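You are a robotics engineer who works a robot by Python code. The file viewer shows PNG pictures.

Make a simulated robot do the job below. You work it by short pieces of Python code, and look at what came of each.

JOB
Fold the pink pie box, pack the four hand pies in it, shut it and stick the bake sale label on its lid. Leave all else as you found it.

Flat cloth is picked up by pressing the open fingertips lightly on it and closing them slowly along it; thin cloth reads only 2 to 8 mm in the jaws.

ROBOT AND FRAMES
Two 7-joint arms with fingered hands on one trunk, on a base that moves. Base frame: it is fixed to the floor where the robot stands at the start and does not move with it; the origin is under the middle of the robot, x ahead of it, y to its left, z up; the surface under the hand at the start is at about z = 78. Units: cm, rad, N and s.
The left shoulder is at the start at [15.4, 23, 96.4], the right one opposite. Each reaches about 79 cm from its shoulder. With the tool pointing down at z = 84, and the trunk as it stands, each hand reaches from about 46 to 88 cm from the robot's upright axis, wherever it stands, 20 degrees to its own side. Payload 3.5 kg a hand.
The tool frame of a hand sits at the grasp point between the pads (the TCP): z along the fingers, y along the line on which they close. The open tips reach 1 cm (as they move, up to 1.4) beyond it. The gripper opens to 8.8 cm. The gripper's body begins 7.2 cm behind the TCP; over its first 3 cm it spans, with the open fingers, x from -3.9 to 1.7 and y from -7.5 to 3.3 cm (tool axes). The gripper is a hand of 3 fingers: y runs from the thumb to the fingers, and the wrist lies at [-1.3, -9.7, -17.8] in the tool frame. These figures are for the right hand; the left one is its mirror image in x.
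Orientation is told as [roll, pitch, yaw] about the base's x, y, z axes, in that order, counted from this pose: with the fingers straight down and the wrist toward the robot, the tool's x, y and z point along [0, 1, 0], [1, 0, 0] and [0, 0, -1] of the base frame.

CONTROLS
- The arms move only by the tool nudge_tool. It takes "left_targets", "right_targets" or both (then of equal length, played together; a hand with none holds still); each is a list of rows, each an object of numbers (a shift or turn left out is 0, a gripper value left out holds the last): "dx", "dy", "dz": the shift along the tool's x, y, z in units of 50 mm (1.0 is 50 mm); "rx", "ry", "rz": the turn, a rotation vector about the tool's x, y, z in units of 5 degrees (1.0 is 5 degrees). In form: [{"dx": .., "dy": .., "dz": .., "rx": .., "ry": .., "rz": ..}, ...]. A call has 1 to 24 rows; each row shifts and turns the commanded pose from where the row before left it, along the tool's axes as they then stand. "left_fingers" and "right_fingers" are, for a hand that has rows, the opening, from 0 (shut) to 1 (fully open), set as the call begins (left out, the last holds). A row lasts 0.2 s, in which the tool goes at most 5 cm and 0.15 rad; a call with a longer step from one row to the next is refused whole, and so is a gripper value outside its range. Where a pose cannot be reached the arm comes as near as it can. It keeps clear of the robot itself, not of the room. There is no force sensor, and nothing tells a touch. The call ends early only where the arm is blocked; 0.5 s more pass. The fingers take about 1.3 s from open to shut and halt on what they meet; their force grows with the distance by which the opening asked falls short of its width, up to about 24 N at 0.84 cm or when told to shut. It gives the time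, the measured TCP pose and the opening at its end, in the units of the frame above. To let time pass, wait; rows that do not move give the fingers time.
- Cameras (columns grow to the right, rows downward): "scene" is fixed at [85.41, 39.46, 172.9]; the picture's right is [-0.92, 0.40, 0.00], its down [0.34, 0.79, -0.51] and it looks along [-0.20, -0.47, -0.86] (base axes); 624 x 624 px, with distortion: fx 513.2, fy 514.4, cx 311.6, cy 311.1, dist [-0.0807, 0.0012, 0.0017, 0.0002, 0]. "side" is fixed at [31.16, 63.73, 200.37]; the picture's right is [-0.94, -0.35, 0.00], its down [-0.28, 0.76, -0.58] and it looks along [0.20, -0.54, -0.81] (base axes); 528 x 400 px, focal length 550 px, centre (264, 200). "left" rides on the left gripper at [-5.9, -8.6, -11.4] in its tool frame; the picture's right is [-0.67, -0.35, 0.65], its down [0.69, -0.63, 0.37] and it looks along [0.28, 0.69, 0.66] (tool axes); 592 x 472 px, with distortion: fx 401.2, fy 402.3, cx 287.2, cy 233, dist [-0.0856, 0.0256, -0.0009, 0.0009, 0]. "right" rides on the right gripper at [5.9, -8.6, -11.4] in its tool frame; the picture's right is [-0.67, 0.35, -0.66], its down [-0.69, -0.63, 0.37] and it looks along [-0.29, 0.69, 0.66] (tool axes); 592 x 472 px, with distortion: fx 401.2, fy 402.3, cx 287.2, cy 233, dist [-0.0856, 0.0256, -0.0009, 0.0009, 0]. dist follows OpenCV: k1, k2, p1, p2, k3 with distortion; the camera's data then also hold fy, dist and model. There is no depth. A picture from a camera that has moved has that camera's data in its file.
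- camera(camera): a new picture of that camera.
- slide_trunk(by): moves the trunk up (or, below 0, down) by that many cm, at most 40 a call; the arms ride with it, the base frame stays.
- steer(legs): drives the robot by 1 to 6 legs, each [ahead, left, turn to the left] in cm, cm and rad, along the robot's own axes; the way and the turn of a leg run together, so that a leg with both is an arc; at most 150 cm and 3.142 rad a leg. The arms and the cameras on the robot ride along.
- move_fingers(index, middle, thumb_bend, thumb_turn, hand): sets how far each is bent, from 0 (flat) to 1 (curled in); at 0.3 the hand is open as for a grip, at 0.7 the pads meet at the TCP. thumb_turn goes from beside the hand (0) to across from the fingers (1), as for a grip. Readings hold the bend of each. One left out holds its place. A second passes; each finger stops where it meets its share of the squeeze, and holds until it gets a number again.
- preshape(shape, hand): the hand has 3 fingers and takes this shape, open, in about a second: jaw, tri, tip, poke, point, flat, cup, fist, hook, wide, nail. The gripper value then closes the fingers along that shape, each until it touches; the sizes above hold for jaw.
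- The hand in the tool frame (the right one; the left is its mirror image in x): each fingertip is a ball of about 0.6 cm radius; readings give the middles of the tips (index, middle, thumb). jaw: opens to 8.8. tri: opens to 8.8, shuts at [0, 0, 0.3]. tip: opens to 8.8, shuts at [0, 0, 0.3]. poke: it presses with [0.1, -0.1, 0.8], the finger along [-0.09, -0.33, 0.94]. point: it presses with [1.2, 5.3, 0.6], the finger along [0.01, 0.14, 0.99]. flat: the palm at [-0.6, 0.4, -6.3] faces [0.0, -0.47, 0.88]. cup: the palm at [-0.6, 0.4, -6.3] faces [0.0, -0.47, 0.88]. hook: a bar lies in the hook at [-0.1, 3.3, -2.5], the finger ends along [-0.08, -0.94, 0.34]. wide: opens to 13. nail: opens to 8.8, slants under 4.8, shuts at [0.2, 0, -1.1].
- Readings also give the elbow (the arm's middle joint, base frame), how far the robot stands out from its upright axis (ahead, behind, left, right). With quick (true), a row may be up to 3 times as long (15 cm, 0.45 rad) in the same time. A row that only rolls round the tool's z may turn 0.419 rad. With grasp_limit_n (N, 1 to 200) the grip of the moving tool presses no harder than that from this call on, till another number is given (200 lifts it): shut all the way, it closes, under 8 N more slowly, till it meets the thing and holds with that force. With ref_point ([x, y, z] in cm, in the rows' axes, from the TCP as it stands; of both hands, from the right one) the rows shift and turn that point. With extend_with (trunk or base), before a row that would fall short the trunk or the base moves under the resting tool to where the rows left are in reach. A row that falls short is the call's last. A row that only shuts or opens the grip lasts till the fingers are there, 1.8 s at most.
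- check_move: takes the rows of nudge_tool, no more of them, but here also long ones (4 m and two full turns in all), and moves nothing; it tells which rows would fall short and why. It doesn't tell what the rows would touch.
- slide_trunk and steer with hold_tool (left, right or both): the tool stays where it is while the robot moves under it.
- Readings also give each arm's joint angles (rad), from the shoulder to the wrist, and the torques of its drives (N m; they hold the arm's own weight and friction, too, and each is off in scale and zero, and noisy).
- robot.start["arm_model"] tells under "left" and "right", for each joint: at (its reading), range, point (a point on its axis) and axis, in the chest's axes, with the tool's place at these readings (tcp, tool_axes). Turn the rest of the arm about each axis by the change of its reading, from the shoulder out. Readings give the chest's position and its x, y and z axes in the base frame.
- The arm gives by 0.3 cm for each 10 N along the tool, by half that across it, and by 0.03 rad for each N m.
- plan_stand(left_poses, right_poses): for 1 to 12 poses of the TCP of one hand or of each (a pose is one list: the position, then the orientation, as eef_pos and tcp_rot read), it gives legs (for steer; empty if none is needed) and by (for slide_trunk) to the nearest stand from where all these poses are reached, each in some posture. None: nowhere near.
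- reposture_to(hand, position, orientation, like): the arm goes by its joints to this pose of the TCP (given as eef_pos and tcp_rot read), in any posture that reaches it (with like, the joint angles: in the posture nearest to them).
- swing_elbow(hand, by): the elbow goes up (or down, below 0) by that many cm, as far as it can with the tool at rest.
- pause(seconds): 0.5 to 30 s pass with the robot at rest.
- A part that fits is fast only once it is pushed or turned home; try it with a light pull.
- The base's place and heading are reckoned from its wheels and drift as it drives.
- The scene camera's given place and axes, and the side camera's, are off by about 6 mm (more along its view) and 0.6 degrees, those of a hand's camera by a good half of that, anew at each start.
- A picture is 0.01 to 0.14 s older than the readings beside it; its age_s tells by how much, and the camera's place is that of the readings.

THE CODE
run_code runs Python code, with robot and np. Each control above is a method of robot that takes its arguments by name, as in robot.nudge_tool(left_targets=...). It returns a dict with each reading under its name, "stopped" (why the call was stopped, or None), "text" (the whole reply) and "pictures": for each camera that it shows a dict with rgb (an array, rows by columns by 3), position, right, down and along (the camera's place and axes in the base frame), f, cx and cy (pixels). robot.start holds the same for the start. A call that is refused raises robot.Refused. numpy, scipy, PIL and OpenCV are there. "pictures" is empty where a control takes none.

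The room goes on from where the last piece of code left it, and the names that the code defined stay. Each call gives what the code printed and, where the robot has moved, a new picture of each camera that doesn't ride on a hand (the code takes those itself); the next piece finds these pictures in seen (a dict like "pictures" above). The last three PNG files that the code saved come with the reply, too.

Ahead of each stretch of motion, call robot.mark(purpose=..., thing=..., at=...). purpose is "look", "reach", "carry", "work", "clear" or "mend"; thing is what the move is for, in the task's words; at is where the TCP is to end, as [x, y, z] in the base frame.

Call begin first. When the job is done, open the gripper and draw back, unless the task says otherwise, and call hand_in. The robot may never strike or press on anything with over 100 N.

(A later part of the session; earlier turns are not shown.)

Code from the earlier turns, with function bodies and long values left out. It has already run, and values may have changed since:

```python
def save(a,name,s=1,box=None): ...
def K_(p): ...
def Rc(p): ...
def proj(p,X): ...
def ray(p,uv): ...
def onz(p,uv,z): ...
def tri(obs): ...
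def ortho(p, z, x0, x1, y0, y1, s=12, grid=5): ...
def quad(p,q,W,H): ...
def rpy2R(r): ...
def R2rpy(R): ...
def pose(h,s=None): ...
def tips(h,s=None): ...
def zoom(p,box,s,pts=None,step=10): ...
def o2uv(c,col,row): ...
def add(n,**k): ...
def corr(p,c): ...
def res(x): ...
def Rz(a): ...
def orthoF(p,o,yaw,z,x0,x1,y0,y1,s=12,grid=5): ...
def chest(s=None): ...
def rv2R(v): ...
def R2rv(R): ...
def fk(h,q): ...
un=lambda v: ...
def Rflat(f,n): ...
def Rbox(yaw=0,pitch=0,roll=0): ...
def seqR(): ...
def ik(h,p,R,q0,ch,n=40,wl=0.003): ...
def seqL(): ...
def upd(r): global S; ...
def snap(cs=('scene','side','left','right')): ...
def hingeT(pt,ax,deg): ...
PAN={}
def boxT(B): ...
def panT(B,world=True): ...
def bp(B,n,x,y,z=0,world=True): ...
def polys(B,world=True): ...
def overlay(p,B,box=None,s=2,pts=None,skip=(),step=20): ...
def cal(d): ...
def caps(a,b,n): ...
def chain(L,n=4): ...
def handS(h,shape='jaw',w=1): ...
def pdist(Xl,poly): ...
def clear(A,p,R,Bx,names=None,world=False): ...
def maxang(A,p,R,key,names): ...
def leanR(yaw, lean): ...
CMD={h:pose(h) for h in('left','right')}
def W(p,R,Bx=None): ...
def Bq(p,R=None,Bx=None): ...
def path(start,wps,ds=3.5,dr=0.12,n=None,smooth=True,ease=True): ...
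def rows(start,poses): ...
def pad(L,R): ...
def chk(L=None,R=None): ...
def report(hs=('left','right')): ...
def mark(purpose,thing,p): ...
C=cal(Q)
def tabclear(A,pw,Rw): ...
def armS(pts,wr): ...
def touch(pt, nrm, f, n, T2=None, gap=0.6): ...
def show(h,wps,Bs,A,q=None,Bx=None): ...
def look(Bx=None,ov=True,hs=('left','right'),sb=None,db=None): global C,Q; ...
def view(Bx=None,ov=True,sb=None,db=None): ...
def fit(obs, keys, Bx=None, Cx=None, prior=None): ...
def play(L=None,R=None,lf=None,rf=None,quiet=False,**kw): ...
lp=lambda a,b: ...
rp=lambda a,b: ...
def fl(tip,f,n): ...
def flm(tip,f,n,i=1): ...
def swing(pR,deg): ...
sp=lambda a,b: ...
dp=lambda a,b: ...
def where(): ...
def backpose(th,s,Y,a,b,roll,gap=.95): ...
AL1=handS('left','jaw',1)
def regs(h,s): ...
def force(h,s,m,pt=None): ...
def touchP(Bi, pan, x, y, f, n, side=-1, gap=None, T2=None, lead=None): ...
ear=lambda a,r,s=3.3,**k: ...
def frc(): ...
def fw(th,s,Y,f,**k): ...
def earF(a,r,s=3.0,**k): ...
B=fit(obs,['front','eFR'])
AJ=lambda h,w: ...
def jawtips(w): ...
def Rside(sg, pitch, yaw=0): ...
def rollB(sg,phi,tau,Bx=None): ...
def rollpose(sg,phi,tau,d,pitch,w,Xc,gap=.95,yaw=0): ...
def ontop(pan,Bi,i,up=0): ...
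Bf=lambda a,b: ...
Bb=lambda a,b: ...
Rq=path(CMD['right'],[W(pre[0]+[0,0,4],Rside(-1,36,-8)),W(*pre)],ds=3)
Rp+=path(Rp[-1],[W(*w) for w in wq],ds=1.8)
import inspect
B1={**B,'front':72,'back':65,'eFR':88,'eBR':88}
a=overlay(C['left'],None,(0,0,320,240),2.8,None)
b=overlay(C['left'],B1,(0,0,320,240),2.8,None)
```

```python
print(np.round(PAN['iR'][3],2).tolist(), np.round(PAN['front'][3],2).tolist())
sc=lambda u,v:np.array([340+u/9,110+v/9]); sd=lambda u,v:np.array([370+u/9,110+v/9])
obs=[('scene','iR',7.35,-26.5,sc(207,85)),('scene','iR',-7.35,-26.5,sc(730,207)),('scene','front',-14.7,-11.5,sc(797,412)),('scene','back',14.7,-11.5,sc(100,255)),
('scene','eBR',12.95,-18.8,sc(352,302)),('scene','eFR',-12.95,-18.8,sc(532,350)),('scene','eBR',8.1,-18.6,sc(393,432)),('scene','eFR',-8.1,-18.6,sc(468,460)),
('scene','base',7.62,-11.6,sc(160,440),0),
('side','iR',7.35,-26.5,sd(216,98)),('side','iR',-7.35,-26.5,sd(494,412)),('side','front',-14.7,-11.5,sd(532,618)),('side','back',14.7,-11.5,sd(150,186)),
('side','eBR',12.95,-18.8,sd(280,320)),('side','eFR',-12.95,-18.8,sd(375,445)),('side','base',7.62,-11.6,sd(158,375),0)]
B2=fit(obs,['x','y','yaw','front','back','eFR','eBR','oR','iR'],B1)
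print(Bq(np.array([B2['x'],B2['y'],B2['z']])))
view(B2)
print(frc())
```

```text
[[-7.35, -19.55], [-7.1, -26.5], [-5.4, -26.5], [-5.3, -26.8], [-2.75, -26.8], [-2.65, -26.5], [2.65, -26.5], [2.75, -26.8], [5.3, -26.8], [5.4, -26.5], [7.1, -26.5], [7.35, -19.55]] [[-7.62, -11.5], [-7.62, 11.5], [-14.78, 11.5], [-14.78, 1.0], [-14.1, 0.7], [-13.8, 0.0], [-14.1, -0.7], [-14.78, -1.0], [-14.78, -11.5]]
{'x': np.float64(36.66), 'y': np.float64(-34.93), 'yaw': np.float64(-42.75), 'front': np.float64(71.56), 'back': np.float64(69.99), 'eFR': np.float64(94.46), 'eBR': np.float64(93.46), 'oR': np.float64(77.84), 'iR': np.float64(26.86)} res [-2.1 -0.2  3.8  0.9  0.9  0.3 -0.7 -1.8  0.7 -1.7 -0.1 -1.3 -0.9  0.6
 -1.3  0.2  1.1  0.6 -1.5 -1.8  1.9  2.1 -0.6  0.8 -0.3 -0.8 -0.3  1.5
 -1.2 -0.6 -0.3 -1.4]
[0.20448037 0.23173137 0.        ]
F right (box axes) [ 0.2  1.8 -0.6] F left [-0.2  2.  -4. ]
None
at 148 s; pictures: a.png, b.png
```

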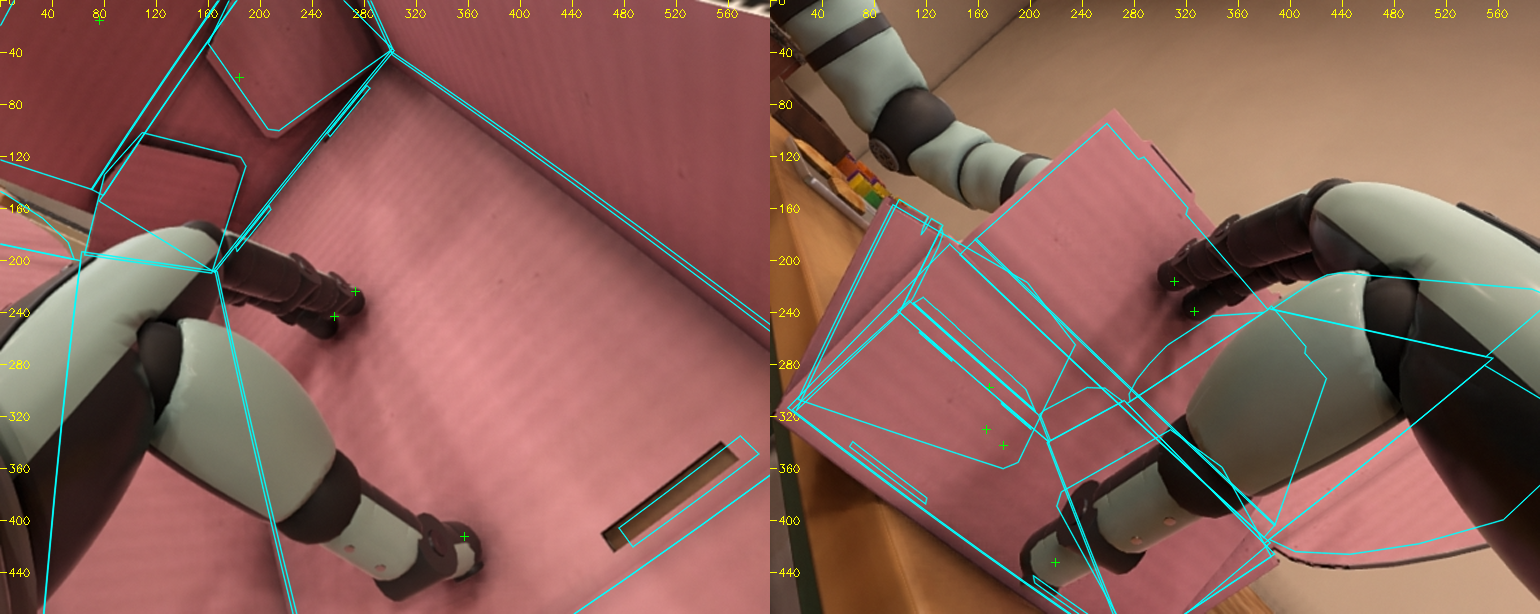

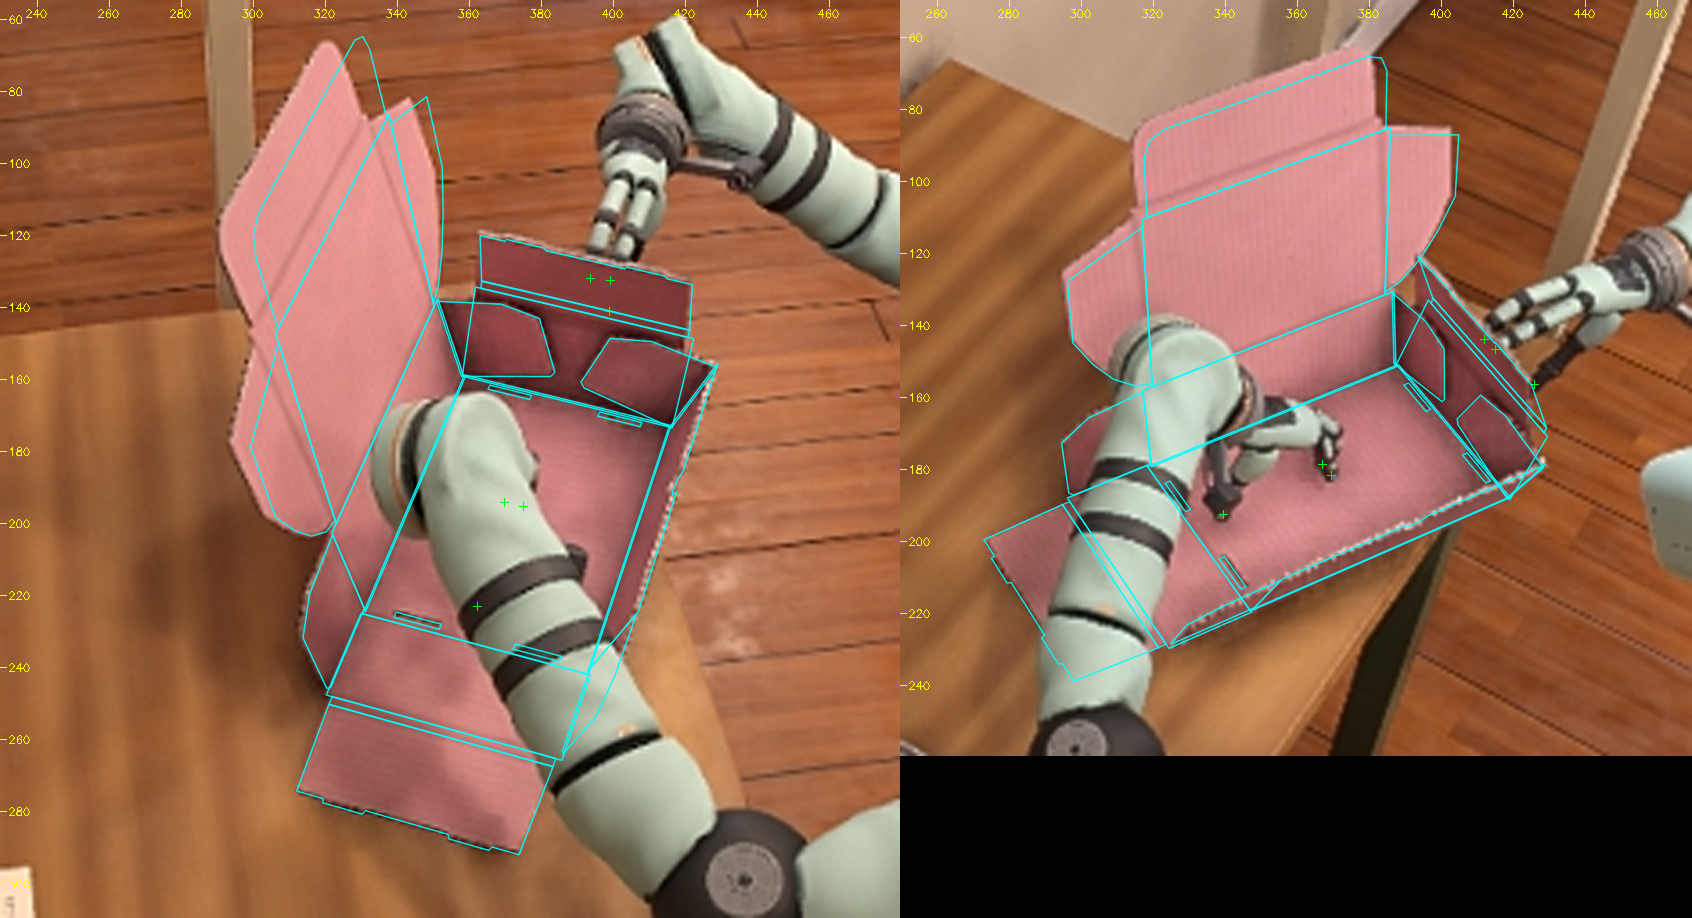

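```python
B.update(x=36.6,y=-34.97,yaw=-42.9,front=72,back=65,eFR=95,eBR=95,oR=86,sR=11,iR=11)
sch=[(90,50,4.6,48,1),(90,75,5,60,.85),(90,100,4.9,68,.7),(90,135,4.6,80,.45),(90,178,4.3,90,.1)]
for s in sch:
    p,R=rollpose(-1,*s,Xc=-1); ft,th=jawtips(s[4])
    print(s,p.round(2),'fing',(p+R@ft).round(2),'thumb',(p+R@th).round(2))
    show('right',[(p,R)],[rollB(-1,s[0],s[1])],AJ('right',s[4]))
seg1=path(CMD['right'],[W(*rollpose(-1,*sch[0],Xc=-1)),W(*rollpose(-1,90,63,4.8,54,.85,Xc=-1)),W(*rollpose(-1,*sch[1],Xc=-1))],ds=1.3,dr=.08)
seg2=path(seg1[-1],[W(*rollpose(-1,*sch[2],Xc=-1))],ds=1.0,dr=.07)
print(len(seg1),len(seg2)); print(chk(None,seg1+seg2))
```

```text
(90, 50, 4.6, 48, 1) [ -1.   -12.41   8.09] fing [-1.   -8.55 11.2 ] thumb [ -1.  -16.    4.6]
[ -1.  -12.4   8.1] [('iR', (0.13, 23)), ('oR', (3.56, 35)), ('sR', (3.94, 11))] tab (4.3, 35) ik 0.0 [ 1.   0.8  0.   1.7  2.4 -1.6 -0.3]
(90, 75, 5, 60, 0.85) [ -1.   -10.66   7.72] fing [-1.   -6.79  9.63] thumb [ -1.   -14.33   5.37]
[ -1.  -10.7   7.7] [('iR', (0.14, 23)), ('oR', (1.86, 35)), ('sR', (2.17, 33))] tab (5.06, 35) ik 0.0 [ 1.1  0.8 -0.1  1.7  2.3 -1.6 -0.2]
(90, 100, 4.9, 68, 0.7) [-1.   -9.81  6.3 ] fing [-1.   -6.33  7.4 ] thumb [ -1.   -13.18   4.72]
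[-1.  -9.8  6.3] [('iR', (0.15, 23)), ('oR', (0.69, 35)), ('sR', (1.13, 30))] tab (4.39, 35) ik 0.0 [ 1.2  0.8 -0.2  1.7  2.3 -1.7 -0.1]
(90, 135, 4.6, 80, 0.45) [-1.   -9.91  4.43] fing [-1.   -7.35  4.6 ] thumb [ -1.   -12.47   3.77]
[-1.  -9.9  4.4] [('oR', (-0.03, 35)), ('iR', (0.15, 11)), ('sR', (0.45, 29))] tab (3.39, 35) ik 0.0 [ 1.3  0.9 -0.3  1.7  2.2 -1.8 -0. ]
(90, 178, 4.3, 90, 0.1) [ -1.   -11.19   3.02] fing [ -1.   -10.15   2.74] thumb [ -1.   -12.32   2.82]
[ -1.  -11.2   3. ] [('oR', (-0.18, 35)), ('eFR', (0.06, 11)), ('iR', (0.14, 11))] tab (2.35, 23) ik 0.0 [ 1.4  0.9 -0.4  1.7  2.2 -1.9  0.1]
6 2
every row is in reach
right fingertips at the last pose, as now bent (base frame): [[32.1, -37.6, 86.3], [33.2, -38.6, 86.2], [26.1, -44.8, 82.6]]
{'stopped': None, 'text': 'every row is in reach\nright fingertips at the last pose, as now bent (base frame): [[32.1, -37.6, 86.3], [33.2, -38.6, 86.2], [26.1, -44.8, 82.6]]', 'every row is in reach': '', 'right fingertips at the last pose, as now bent (base frame)': [[32.1, -37.6, 86.3], [33.2, -38.6, 86.2], [26.1, -44.8, 82.6]], 'pictures': {}}
at 150 s; pictures: scene, side
```

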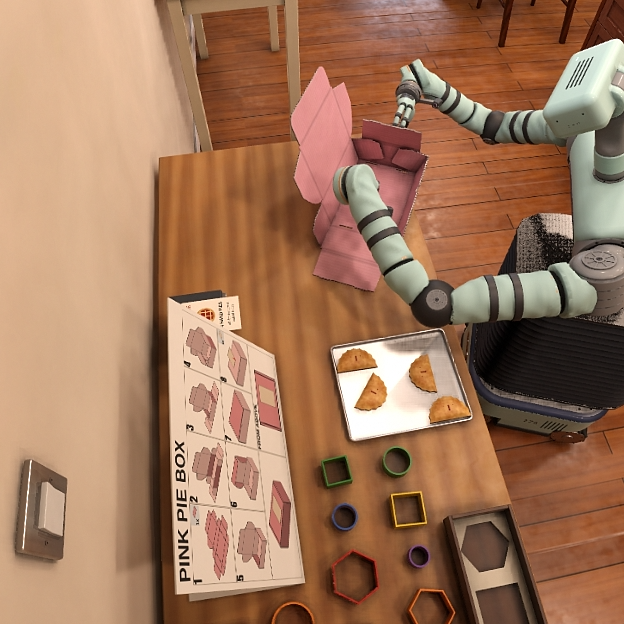

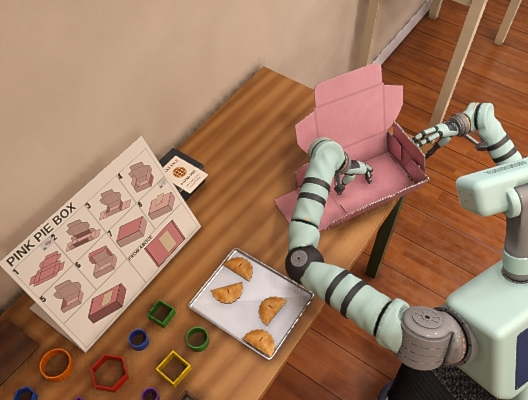

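```python
seg1=path(CMD['right'],[W(*rollpose(-1,90,50,4.6,48,.85,Xc=-1)),W(*rollpose(-1,90,63,4.8,54,.85,Xc=-1)),W(*rollpose(-1,90,75,5,60,.85,Xc=-1))],ds=1.3,dr=.08)
seg2=path(seg1[-1],[W(*rollpose(-1,*sch[2],Xc=-1))],ds=0.8,dr=.05)
mark('work','right inner wall of the pie box',seg2[-1][0])
play(None,seg1,rf=.85,quiet=True); frc(); Qa=snap()
play(None,seg2,rf=.7); frc()
B.update(oR=90,sR=50,iR=50)
look()
```

```text
EXTRA {"right joints allow a turn about the tool's z of": [2.443, -0.698]}
F right (box axes) [-0.7  3.2 -3.2] F left [ 0.1  1.3 -3.8]
EXTRA {"right joints allow a turn about the tool's z of": [2.443, -0.873]}
left tcp(box) [0.66 4.61 0.71] err [-0.09  0.08  0.49] rot [-0.2 -0.1 -0.1] w 7.7 bend [0.31, 0.3, 0.38, 0.97] 
   tips [[0.16, -0.24, 0.58], [1.45, -0.41, 0.48], [0.66, 9.31, 0.5]] 
   q [1.653, 0.707, -0.826, 1.33, 2.241, -1.625, -0.302] tau [15.98, 3.26, 3.2, 0.51, 0.01, -0.38, 0.02] elbow [-20.  32.  11.]
right tcp(box) [-1.05 -9.99  7.19] err [-0.05 -0.17  0.89] rot [ 1.8 -0.2 -0.4] w 6.16 bend [0.41, 0.39, 0.43, 0.99] 
   tips [[-1.59, -6.51, 8.4], [-0.02, -6.2, 8.43], [-1.07, -12.78, 5.58]] 
   q [1.204, 0.883, -0.204, 1.695, 2.295, -1.627, -0.159] tau [3.1, 3.41, -4.23, 1.72, -1.74, -2.56, -0.2] elbow [-19. -40.   4.]
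F right (box axes) [ -0.7   8.4 -22.3] F left [-1.   1.3 -3.4]
at 159 s; pictures: scene, side, a.png, b.png
```

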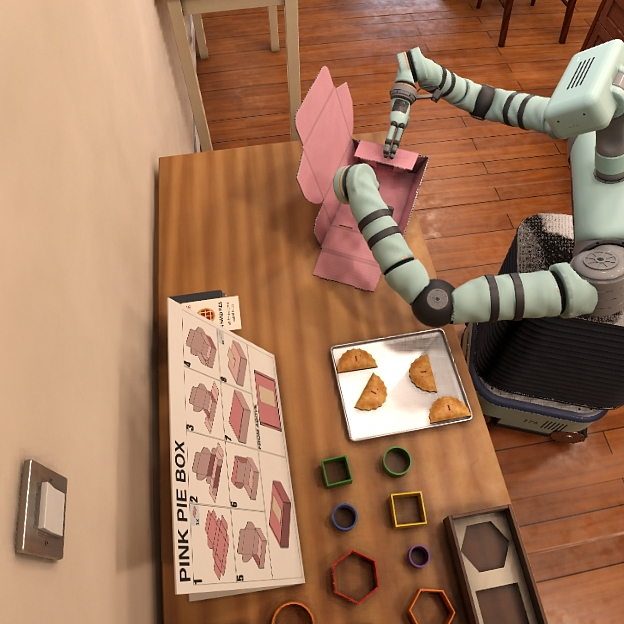

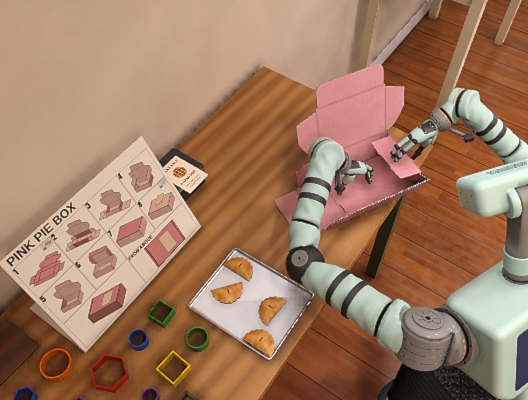

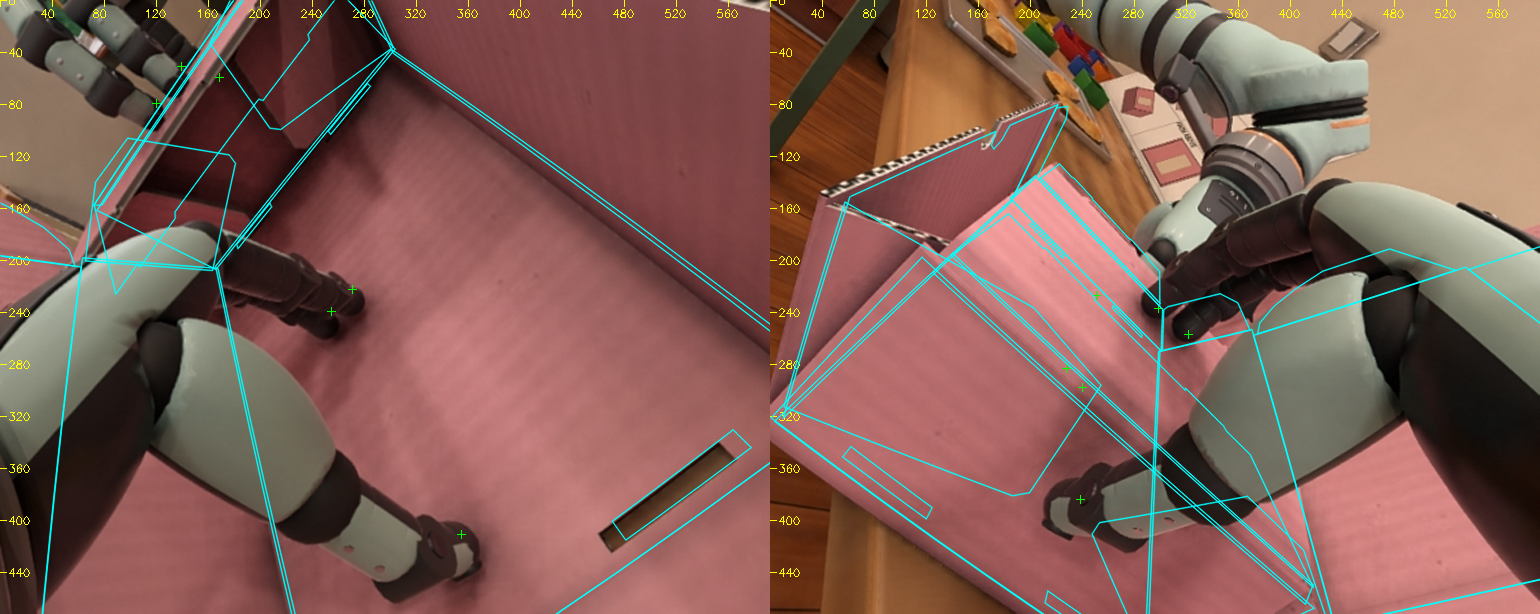

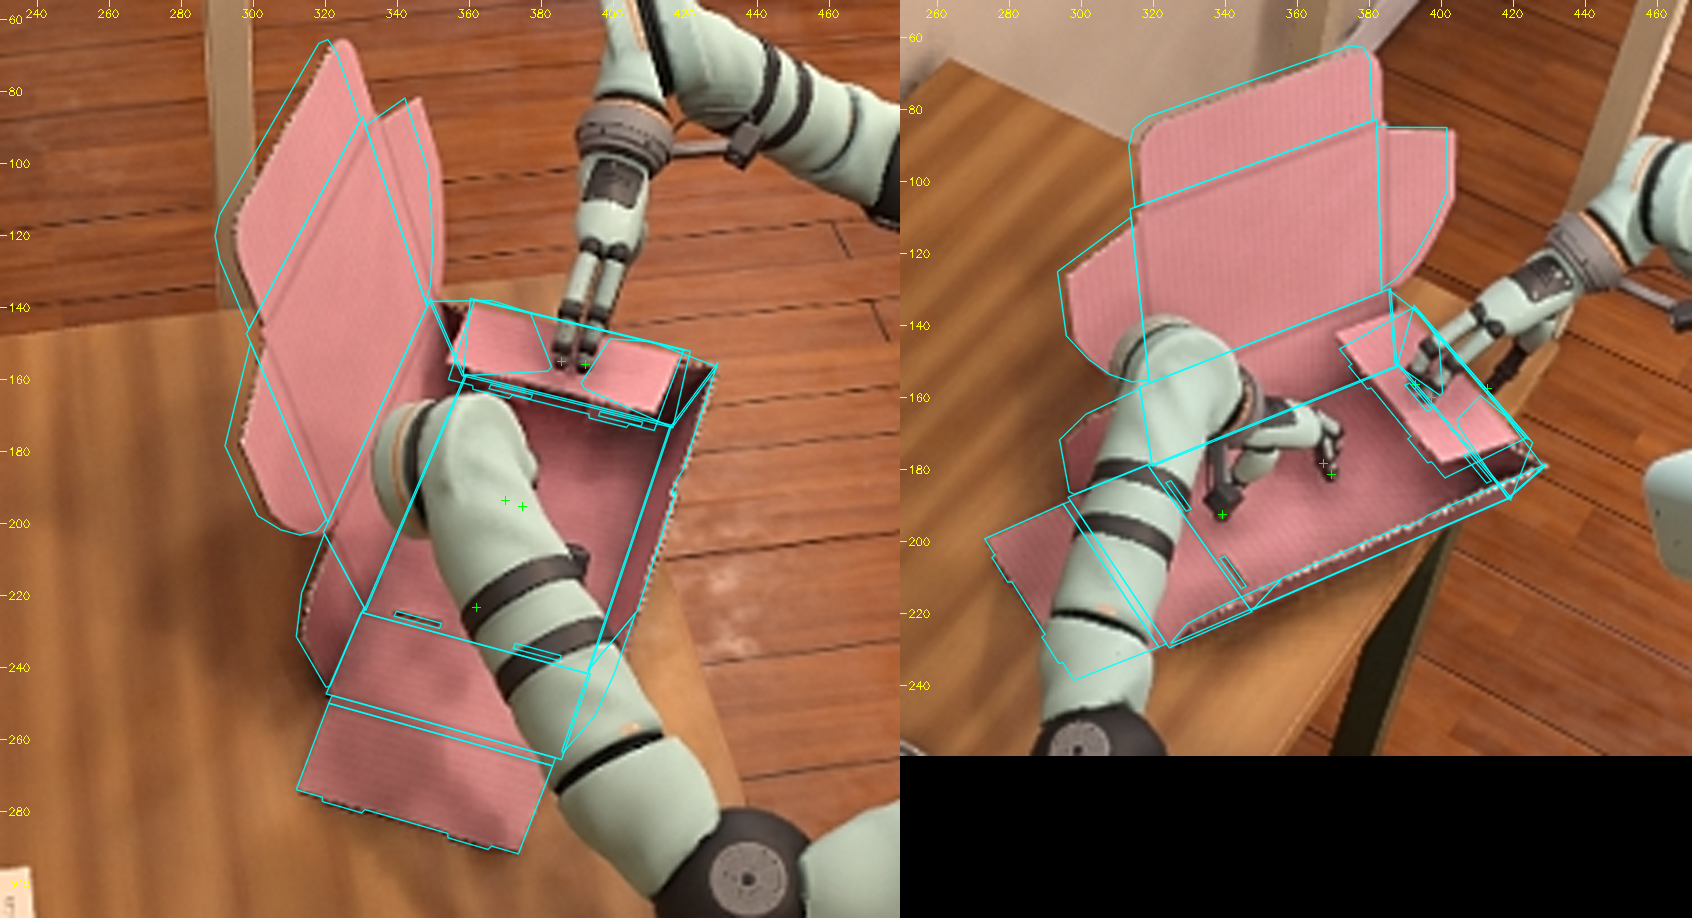

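```python
a=overlay(C['left'],None,(40,0,340,240),3,None); b=overlay(cal(Qa)['left'],None,(40,0,340,240),3,None)
br=lambda i,g=.6:(255*(i/255.)**g).astype(np.uint8)
save(np.hstack([br(a),br(b)]),'a.png')
a=overlay(C['scene'],None,(340,120,440,195),9,None); b=overlay(C['side'],None,(360,115,445,190),9,None)
save(np.hstack([br(a),br(b)]),'b.png')
save(br(overlay(C['right'],None,(0,50,400,400),3,None),.8),'c.png')
```

```text
at 159 s; pictures: a.png, b.png, c.png
```

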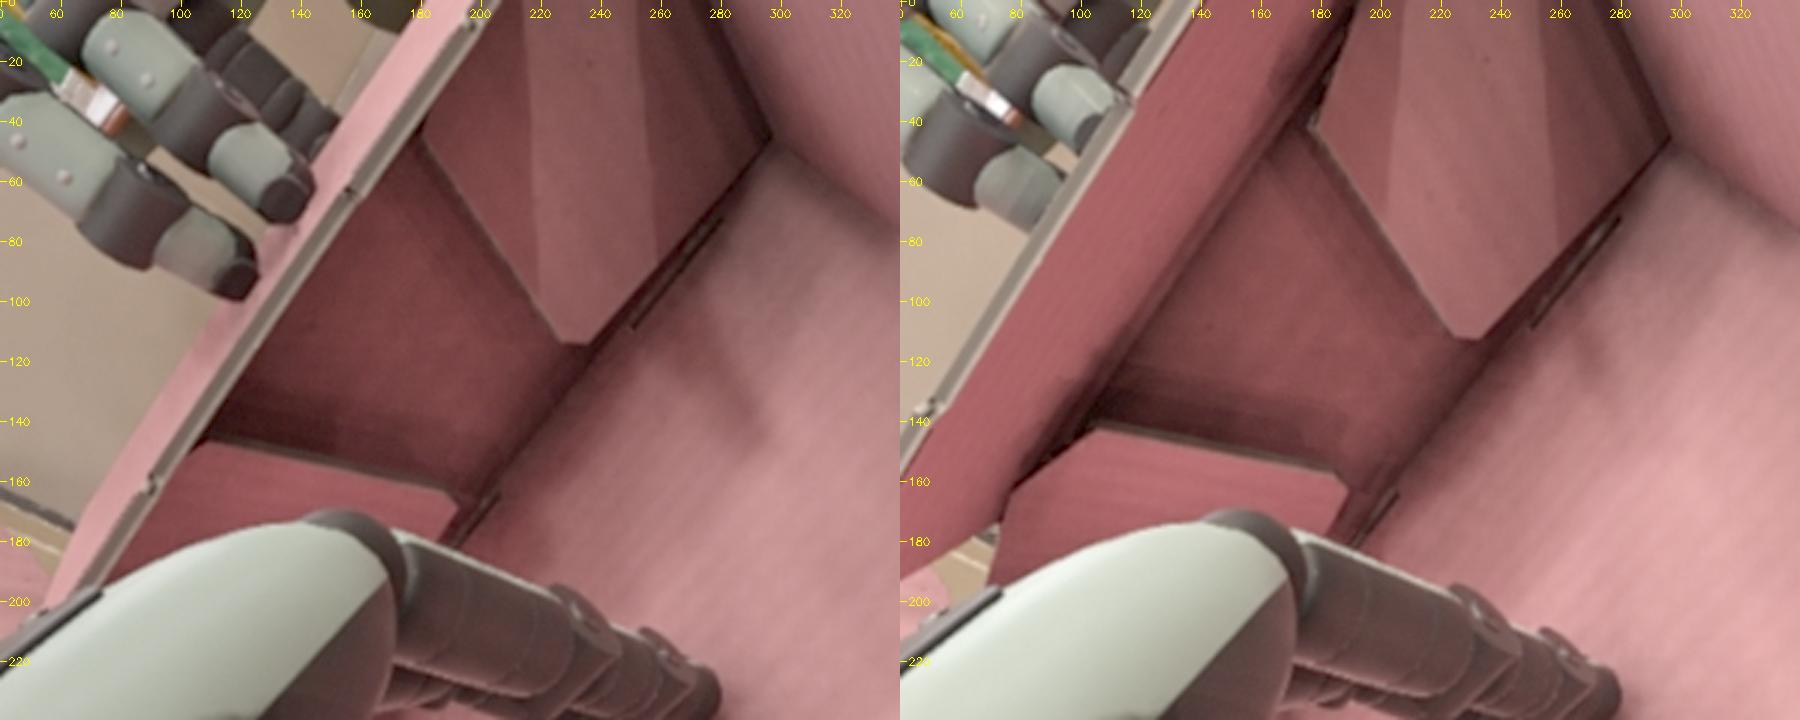

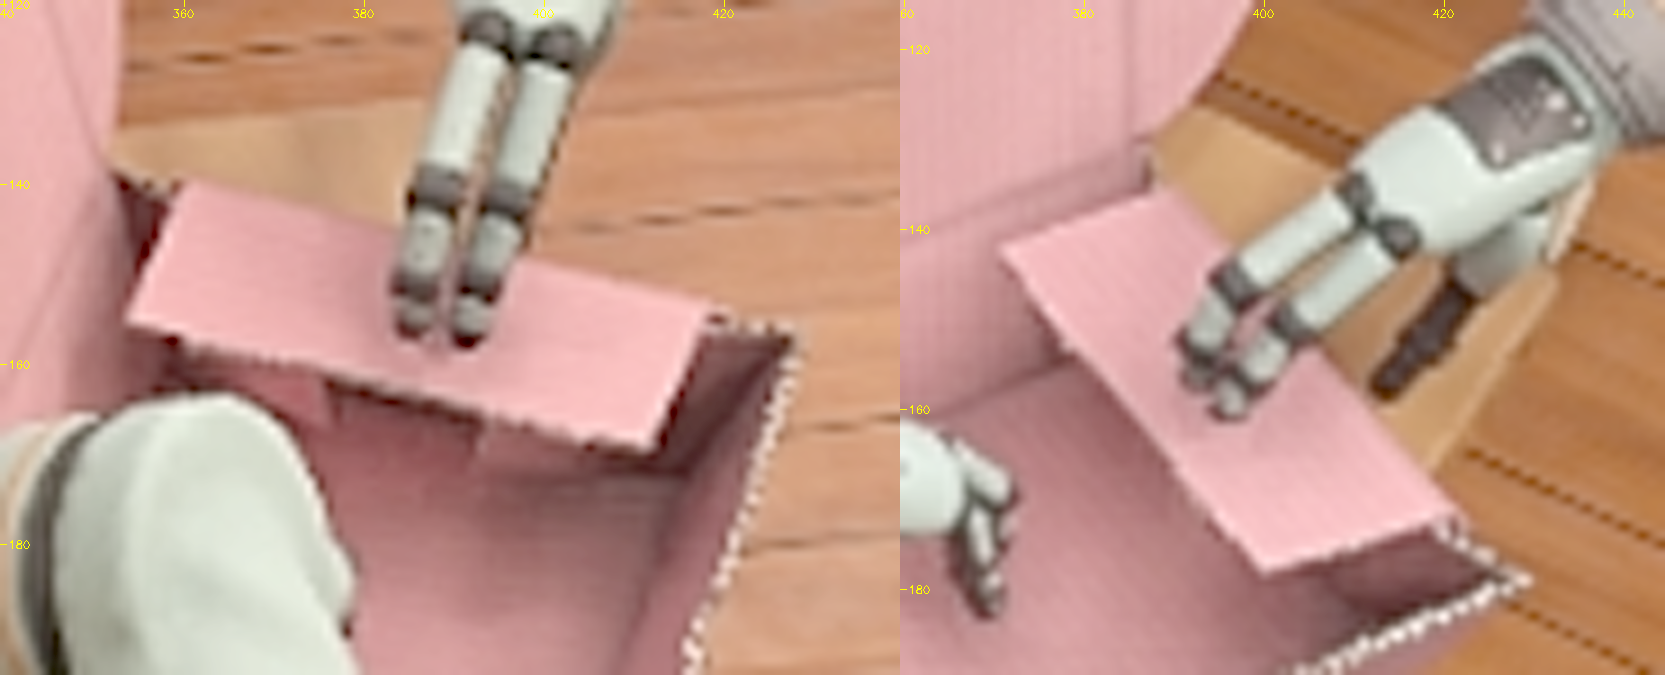

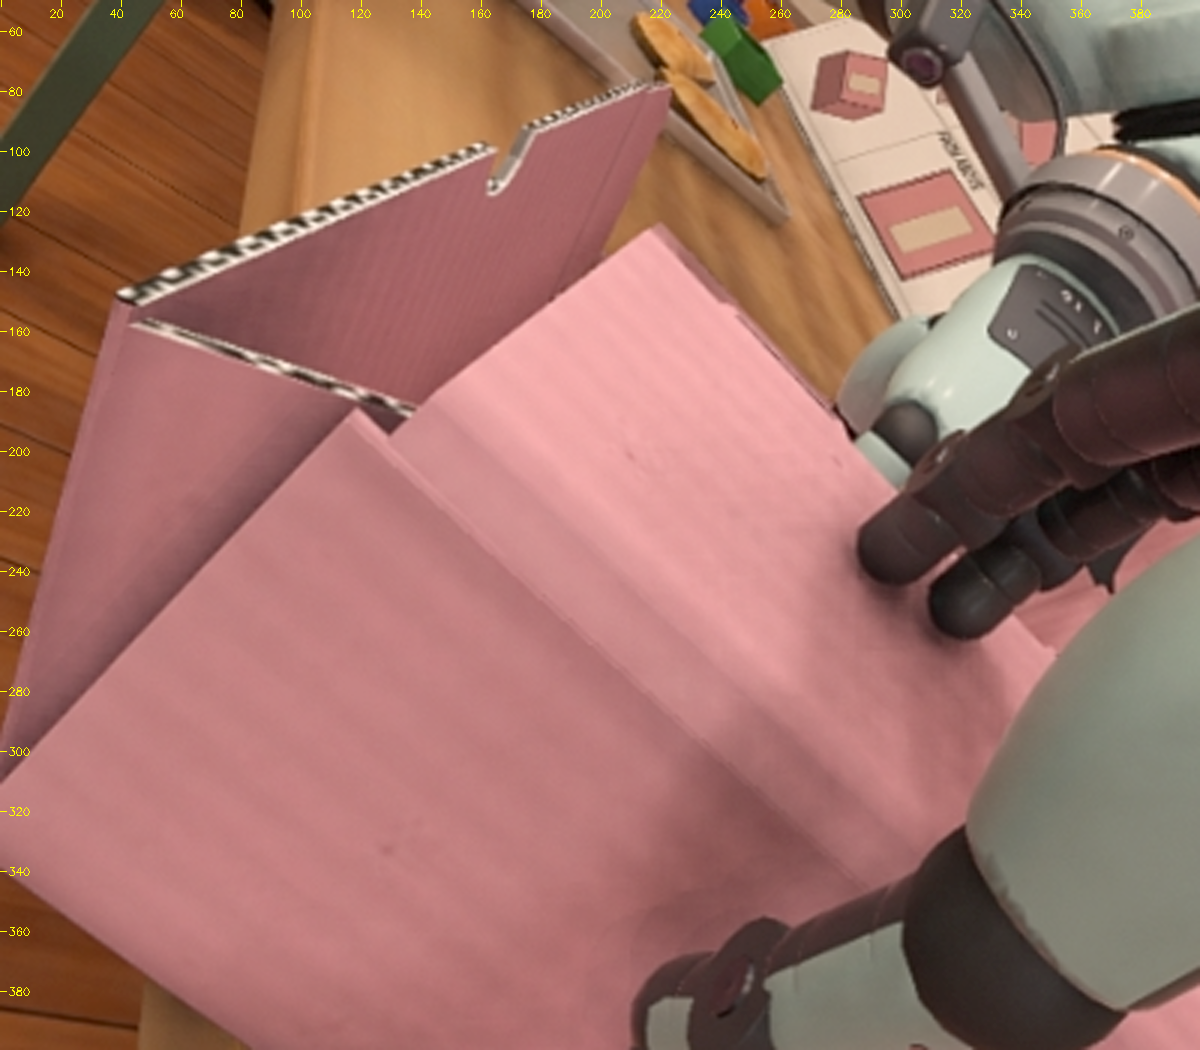

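```python
lc=lambda u,v:np.array([40+u/3,v/3])
sc=lambda u,v:np.array([340+u/9,120+v/9]); sd=lambda u,v:np.array([360+(u-900)/9,115+v/9]); rc=lambda u,v:np.array([u/3,50+v/3])
obs=[('scene','iR',7.1,-26.5,sc(127,318),-.2),('scene','iR',-7.1,-26.5,sc(650,445),-.2),('scene','front',-14.75,-11.5,sc(795,332)),('scene','back',14.7,-11.5,sc(112,170)),
('side','iR',7.1,-26.5,sd(1000,248),-.2),('side','iR',-7.1,-26.5,sd(1265,573),-.2),('side','front',-14.75,-11.5,sd(1530,578)),
('right','front',-14.75,-11.5,rc(125,298)),('right','oR',-7.75,-18.9,rc(357,410),-.2),('right','iR',-7.1,-26.5,rc(655,228),-.2),
('left','eFR',-8.1,-18.6,lc(575,345),0),('left','eBR',8.1,-18.6,lc(452,500),0),('left','base',-7.55,-11.45,lc(770,140),0)]
B2=fit(obs,['x','y','yaw','front','back','eFR','eBR','oR','sR','iR'],{**B,'eFR':115,'eBR':115})
print(Bq(np.array([B2['x'],B2['y'],B2['z']])))
print([ (j['range']) for j in robot.start['arm_model']['left']['joints']] if 'joints' in robot.start['arm_model']['left'] else robot.start['arm_model']['left'])
```

```text
{'x': np.float64(36.48), 'y': np.float64(-34.83), 'yaw': np.float64(-42.08), 'front': np.float64(70.48), 'back': np.float64(71.55), 'eFR': np.float64(118.61), 'eBR': np.float64(125.22), 'oR': np.float64(96.69), 'sR': np.float64(27.89), 'iR': np.float64(49.15)} res [ 0.   0.3  0.8 -0.5  3.3 -2.5 -1.7 -2.5 -1.3 -0.1  0.3 -0.7 -0.5  0.3
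  3.4 -0.9  1.9  2.3 -0.4  0.2  0.4 -5.5  1.7  0.1  2.4 -3.8]
[-0.18266287  0.01777373  0.        ]
{'at': [2.54382, 0.89483, -1.29137, 2.03715, 2.28865, -2.0457, 2.38464], 'range': [[-1.15192, 2.96706], [-0.40143, 2.56563], [-2.56563, 2.56563], [0.03491, 2.51327], [-2.86234, 2.86234], [-2.86234, 2.86234], [-3.00197, 3.00197]], 'point': [[3.61, 17.41, -0.01], [4.72, 23.08, 3.46], [8.9, 26.1, 10.88], [18.88, 30.42, 29.17], [18.86, 21.03, 31.12], [16.09, 1.83, 29.85], [20.92, 1.83, 27.22]], 'axis': [[0.0007, -0.9557, -0.2945], [-0.8287, -0.1653, 0.5347], [-0.4631, -0.3337, -0.8211], [0.8832, -0.0971, -0.4588], [0.1427, 0.9876, 0.0657], [-0.7231, 0.6298, -0.2838], [-0.8783, 0.0012, 0.4781]], 'slides': [False, False, False, False, False, False, False], 'tcp': [32.26, 0.54, 17.67], 'tool_axes': [[0.0008, 1.0, -0.0011], [0.9104, -0.0003, 0.4137], [0.4137, -0.0013, -0.9104]]}
at 159 s; pictures: none, as the robot has not moved
```

```python
B.update(front=71,back=68.5,eFR=118,eBR=124,oR=94,sR=35,iR=48)
pL,RL=Bq(*CMD['left']); print(pL.round(2))
Rf=Rbox(-90)
wp=[(np.array([0.2,4.4,3.2]),RL),(np.array([-3,3.6,7.3]),RL),(np.array([-8.5,2.4,9.2]),Rf),(np.array([-12.2,1.6,8.2]),Rf),(np.array([-12.2,1.4,5.7]),Rf),(np.array([-9.15,1.4,5.7]),Rf)]
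Bs=[B]*5+[{**B,'front':91}]
show('left',wp,Bs,AL1)
T=panT({**B,'front':91},False)['front']; print((T@[-7.62-5.8,0,-.95,1]).round(2))
# back wall pinch
def Rpb(pitch,lean=0,yaw=0):
    a=np.radians(pitch); z=np.array([0,-np.cos(a),-np.sin(a)]); y=np.array([1.,0,0]); R=np.c_[np.cross(y,z),y,z]
    return Rz(np.radians(yaw))@rv2R(np.array([0,np.radians(lean),0]))@R
Bf={**B,'front':82}
for pitch in (15,25,35):
  for yaw in (0,15):
    print(pitch,yaw)
    T=panT(Bf,False)['back']; pc=(T@[7.62+5.6,10.2,-.1,1])[:3]; R=Rpb(pitch,21,yaw)
    show('left',[(pc-R[:,2]*12,R),(pc-R[:,2]*6,R),(pc,R)],[Bf]*3,AJ('left',.6))
    B9={**Bf,'back':90}; T=panT(B9,False)['back']; pc=(T@[7.62+5.6,10.2,-.1,1])[:3]
    show('left',[(pc,Rpb(pitch,0,yaw))],[B9],AJ('left',.05))
```

```text
[0.75 4.53 0.22]
[0.2 4.4 3.2] [('iR', (2.35, 15)), ('base', (2.36, 35)), ('oL', (3.19, 35))] tab (2.59, 35) ik 0.0 [ 1.7  0.7 -0.8  1.3  2.3 -1.7 -0.2]
[-3.   3.6  7.3] [('iR', (1.41, 21)), ('front', (5.55, 11)), ('eFR', (5.91, 21))] tab (6.69, 35) ik 0.0 [ 1.7  0.8 -0.8  1.5  2.3 -1.7 -0.1]
[-8.5  2.4  9.2] [('iR', (1.08, 23)), ('front', (1.82, 11)), ('eFL', (4.37, 35))] tab (8.53, 23) ik 0.0 [ 1.7  0.8 -0.8  1.7  2.3 -1.7  0.1]
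[-12.2   1.6   8.2] [('front', (1.13, 23)), ('iR', (3.54, 23)), ('eFL', (4.97, 35))] tab (7.73, 35) ik 0.0 [ 1.7  0.8 -0.8  1.9  2.3 -1.6  0.2]
[-12.2   1.4   5.7] [('front', (0.68, 21)), ('iR', (3.52, 18)), ('eFL', (4.97, 35))] tab (5.23, 35) ik 0.0 [ 1.6  0.8 -0.8  1.9  2.2 -1.6  0.2]
[-9.2  1.4  5.7] [('front', (0.03, 23)), ('iR', (0.48, 18)), ('eFL', (4.65, 35))] tab (5.04, 23) ik 0.0 [ 1.7  0.8 -0.8  1.8  2.2 -1.6  0.1]
[-8.37  0.    5.71  1.  ]
15 0
[10.8 21.8  8. ] [('eBL', (4.3, 23)), ('flL', (6.41, 11)), ('iL', (7.97, 23))] tab (5.59, 23) ik 0.0 [ 1.5  1.  -0.6  1.   2.5 -1.2  1. ]
[10.2 16.   6.6] [('eBL', (2.53, 23)), ('flL', (3.38, 11)), ('back', (4.53, 11))] tab (4.14, 23) ik 0.0 [ 1.4  0.9 -0.6  1.2  2.3 -1.1  1.1]
[ 9.7 10.2  5.1] [('eBL', (-0.07, 37)), ('flL', (2.24, 26)), ('back', (2.39, 30))] tab (2.7, 23) ik 0.0 [ 1.4  0.8 -0.7  1.3  2.1 -1.   1.2]
[ 7.6 10.2  5.5] [('eBL', (-0.07, 37)), ('back', (0.11, 11)), ('lid', (0.65, 11))] tab (4.18, 42) ik 0.0 [ 1.3  1.  -0.7  1.5  2.1 -0.5  0.7]
15 15
[ 7.7 21.7  8. ] [('eBL', (3.08, 23)), ('iL', (6.11, 23)), ('sL', (6.62, 23))] tab (5.59, 23) ik 0.0 [ 1.5  1.3 -1.   1.5  2.3 -0.6  1.2]
[ 8.7 15.9  6.6] [('eBL', (1.05, 23)), ('flL', (3.11, 11)), ('back', (4.5, 11))] tab (4.14, 23) ik 0.0 [ 1.6  1.2 -1.2  1.6  2.1 -0.4  1.4]
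[ 9.7 10.2  5.1] [('eBL', (-0.79, 36)), ('flL', (2.4, 2)), ('back', (2.44, 35))] tab (2.7, 23) ik 0.0 [ 1.7  1.1 -1.3  1.6  1.7 -0.3  1.7]
[ 7.6 10.2  5.5] [('eBL', (-0.21, 36)), ('back', (0.11, 23)), ('lid', (0.7, 11))] tab (4.18, 42) ik 0.0 [ 1.1  0.8 -0.4  1.7  1.2 -0.7  1.6]
25 0
[11.5 21.1  9.8] [('flL', (5.01, 35)), ('eBL', (5.26, 23)), ('oL', (9.74, 23))] tab (7.43, 23) ik 0.0 [ 1.6  1.  -0.7  0.9  2.4 -1.4  1. ]
[10.6 15.6  7.5] [('eBL', (2.58, 23)), ('flL', (2.94, 11)), ('back', (4.38, 11))] tab (5.07, 23) ik 0.0 [ 1.5  0.9 -0.7  1.1  2.3 -1.2  1.1]
[ 9.7 10.2  5.1] [('eBL', (0.92, 37)), ('flL', (1.58, 37)), ('back', (2.36, 30))] tab (2.7, 23) ik 0.0 [ 1.5  0.9 -0.7  1.2  2.1 -1.1  1.2]
[ 7.6 10.2  5.5] [('back', (0.11, 11)), ('lid', (0.71, 11)), ('eBL', (0.75, 23))] tab (4.19, 23) ik 0.0 [ 1.4  1.  -0.9  1.5  2.  -0.6  0.9]
25 15
[ 8.6 21.2  9.8] [('eBL', (3.92, 23)), ('flL', (5.21, 11)), ('iL', (8.12, 23))] tab (7.43, 23) ik 0.0 [ 1.6  1.3 -1.   1.4  2.2 -0.9  1.4]
[ 9.1 15.7  7.5] [('eBL', (1.08, 23)), ('flL', (2.47, 11)), ('back', (4.31, 11))] tab (5.07, 23) ik 0.0 [ 1.6  1.2 -1.   1.5  2.  -0.8  1.5]
[ 9.7 10.2  5.1] [('eBL', (0.23, 36)), ('flL', (1.82, 1)), ('back', (2.44, 23))] tab (2.7, 23) ik 0.0 [ 1.6  1.1 -1.1  1.5  1.8 -0.7  1.7]
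[ 7.6 10.2  5.5] [('back', (0.06, 23)), ('eBL', (0.49, 22)), ('lid', (0.75, 10))] tab (4.19, 23) ik 0.0 [ 1.2  0.9 -0.6  1.7  1.2 -0.8  1.7]
35 0
[12.1 20.  11.5] [('flL', (3.53, 35)), ('eBL', (6.34, 23)), ('lid', (8.9, 11))] tab (9.16, 23) ik 0.0 [ 1.8  0.9 -0.8  0.8  2.4 -1.5  1.1]
[10.9 15.1  8.3] [('flL', (2.25, 26)), ('eBL', (2.85, 23)), ('back', (4.28, 11))] tab (5.94, 23) ik 0.0 [ 1.7  0.9 -0.8  1.   2.2 -1.4  1.2]
[ 9.7 10.2  5.1] [('flL', (0.34, 37)), ('eBL', (1.85, 37)), ('back', (2.33, 30))] tab (2.73, 23) ik 0.0 [ 1.6  0.8 -0.8  1.2  2.1 -1.2  1.3]
[ 7.6 10.2  5.5] [('back', (0.11, 11)), ('flL', (0.36, 37)), ('eBL', (0.62, 23))] tab (4.22, 23) ik 0.0 [ 1.4  1.  -0.7  1.5  1.7 -0.8  1.1]
35 15
[ 9.5 20.3 11.5] [('flL', (3.63, 11)), ('eBL', (5.14, 23)), ('lid', (9.37, 11))] tab (9.16, 23) ik 0.0 [ 1.7  1.2 -0.9  1.3  2.1 -1.1  1.4]
[ 9.6 15.3  8.3] [('eBL', (1.41, 23)), ('flL', (1.95, 11)), ('back', (4.17, 11))] tab (5.94, 23) ik 0.0 [ 1.7  1.1 -1.   1.4  2.  -1.   1.5]
[ 9.7 10.2  5.1] [('flL', (0.97, 36)), ('eBL', (1.13, 36)), ('back', (2.4, 23))] tab (2.73, 23) ik 0.0 [ 1.7  1.  -1.   1.4  1.8 -1.   1.7]
[ 7.6 10.2  5.5] [('back', (0.02, 23)), ('flL', (0.31, 36)), ('eBL', (0.4, 23))] tab (4.22, 23) ik 0.0 [ 1.3  0.8 -0.5  1.7  1.2 -1.1  1.7]
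at 159 s; pictures: none, as the robot has not moved
```

```python
wp=[(np.array([0.2,4.4,3.2]),RL),(np.array([-3,3.8,7.3]),RL),(np.array([-8.5,2.8,9.2]),Rf),(np.array([-12.2,2.1,8.2]),Rf),(np.array([-12.2,2.0,5.9]),Rf)]
L1=path(CMD['left'],[W(*w) for w in wp],ds=2.6)
L2=path(L1[-1],[W(np.array([-9.2,2.0,5.7]),Rf)],ds=0.8,n=4)
pR,RR=Bq(*CMD['right'])
R1=path(CMD['right'],[W(pR+[0,-.15,.35],RR)],n=2)
print(len(L1),chk(L1+L2,R1)['text'][:60])
mark('mend','front wall of the pie box',L2[-1][0])
play(L1+L2,R1); frc()
B.update(front=90,eFR=92)
look()
```

```text
every row is in reach
left fingertips at the last pose, as now bent (base frame): [[27.6, -30.2, 83.8], [28.5, -31.3, 83.8], [34.3, -23.7, 84.0]]
right fingertips at the last pose, as now bent (base frame): [[31.3, -38.6, 85.9], [32.3, -39.6, 86.0], [26.9, -44.0, 83.3]]
9 every row is in reach
left fingertips at the last pose, as n
EXTRA {"left joints allow a turn about the tool's z of": [0.873, -2.967], "right joints allow a turn about the tool's z of": [2.443, -0.873]}
left tcp(box) [-9.73  2.25  6.  ] err [-0.53  0.25  0.3 ] rot [-0.6 -0.1 -1.3] w 8.25 bend [0.31, 0.3, 0.33, 0.97] 
   tips [[-10.3, -2.59, 5.77], [-9.4, -2.77, 5.77], [-9.81, 7.3, 5.87]] 
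   q [1.705, 0.855, -0.848, 1.805, 2.253, -1.56, 0.061] tau [17.17, 5.72, 7.83, -2.1, -1.21, 0.05, 0.13] elbow [-21.  36.  14.]
right tcp(box) [-1.11 -9.71  7.31] err [-0.11  0.25  0.66] rot [ 1.2 -0.4 -0.6] w 6.32 bend [0.42, 0.43, 0.41, 0.99] 
   tips [[-1.56, -6.12, 8.41], [-0.2, -6.29, 8.53], [-1.1, -12.96, 5.68]] 
   q [1.213, 0.885, -0.211, 1.696, 2.288, -1.627, -0.152] tau [4.5, 6.1, -1.4, 0.84, -1.19, -2.63, -0.07] elbow [-19. -40.   4.]
F right (box axes) [ -2.9  -1.7 -16.6] F left [6.6 3.2 4.9]
at 164 s; pictures: scene, side, a.png, b.png
```

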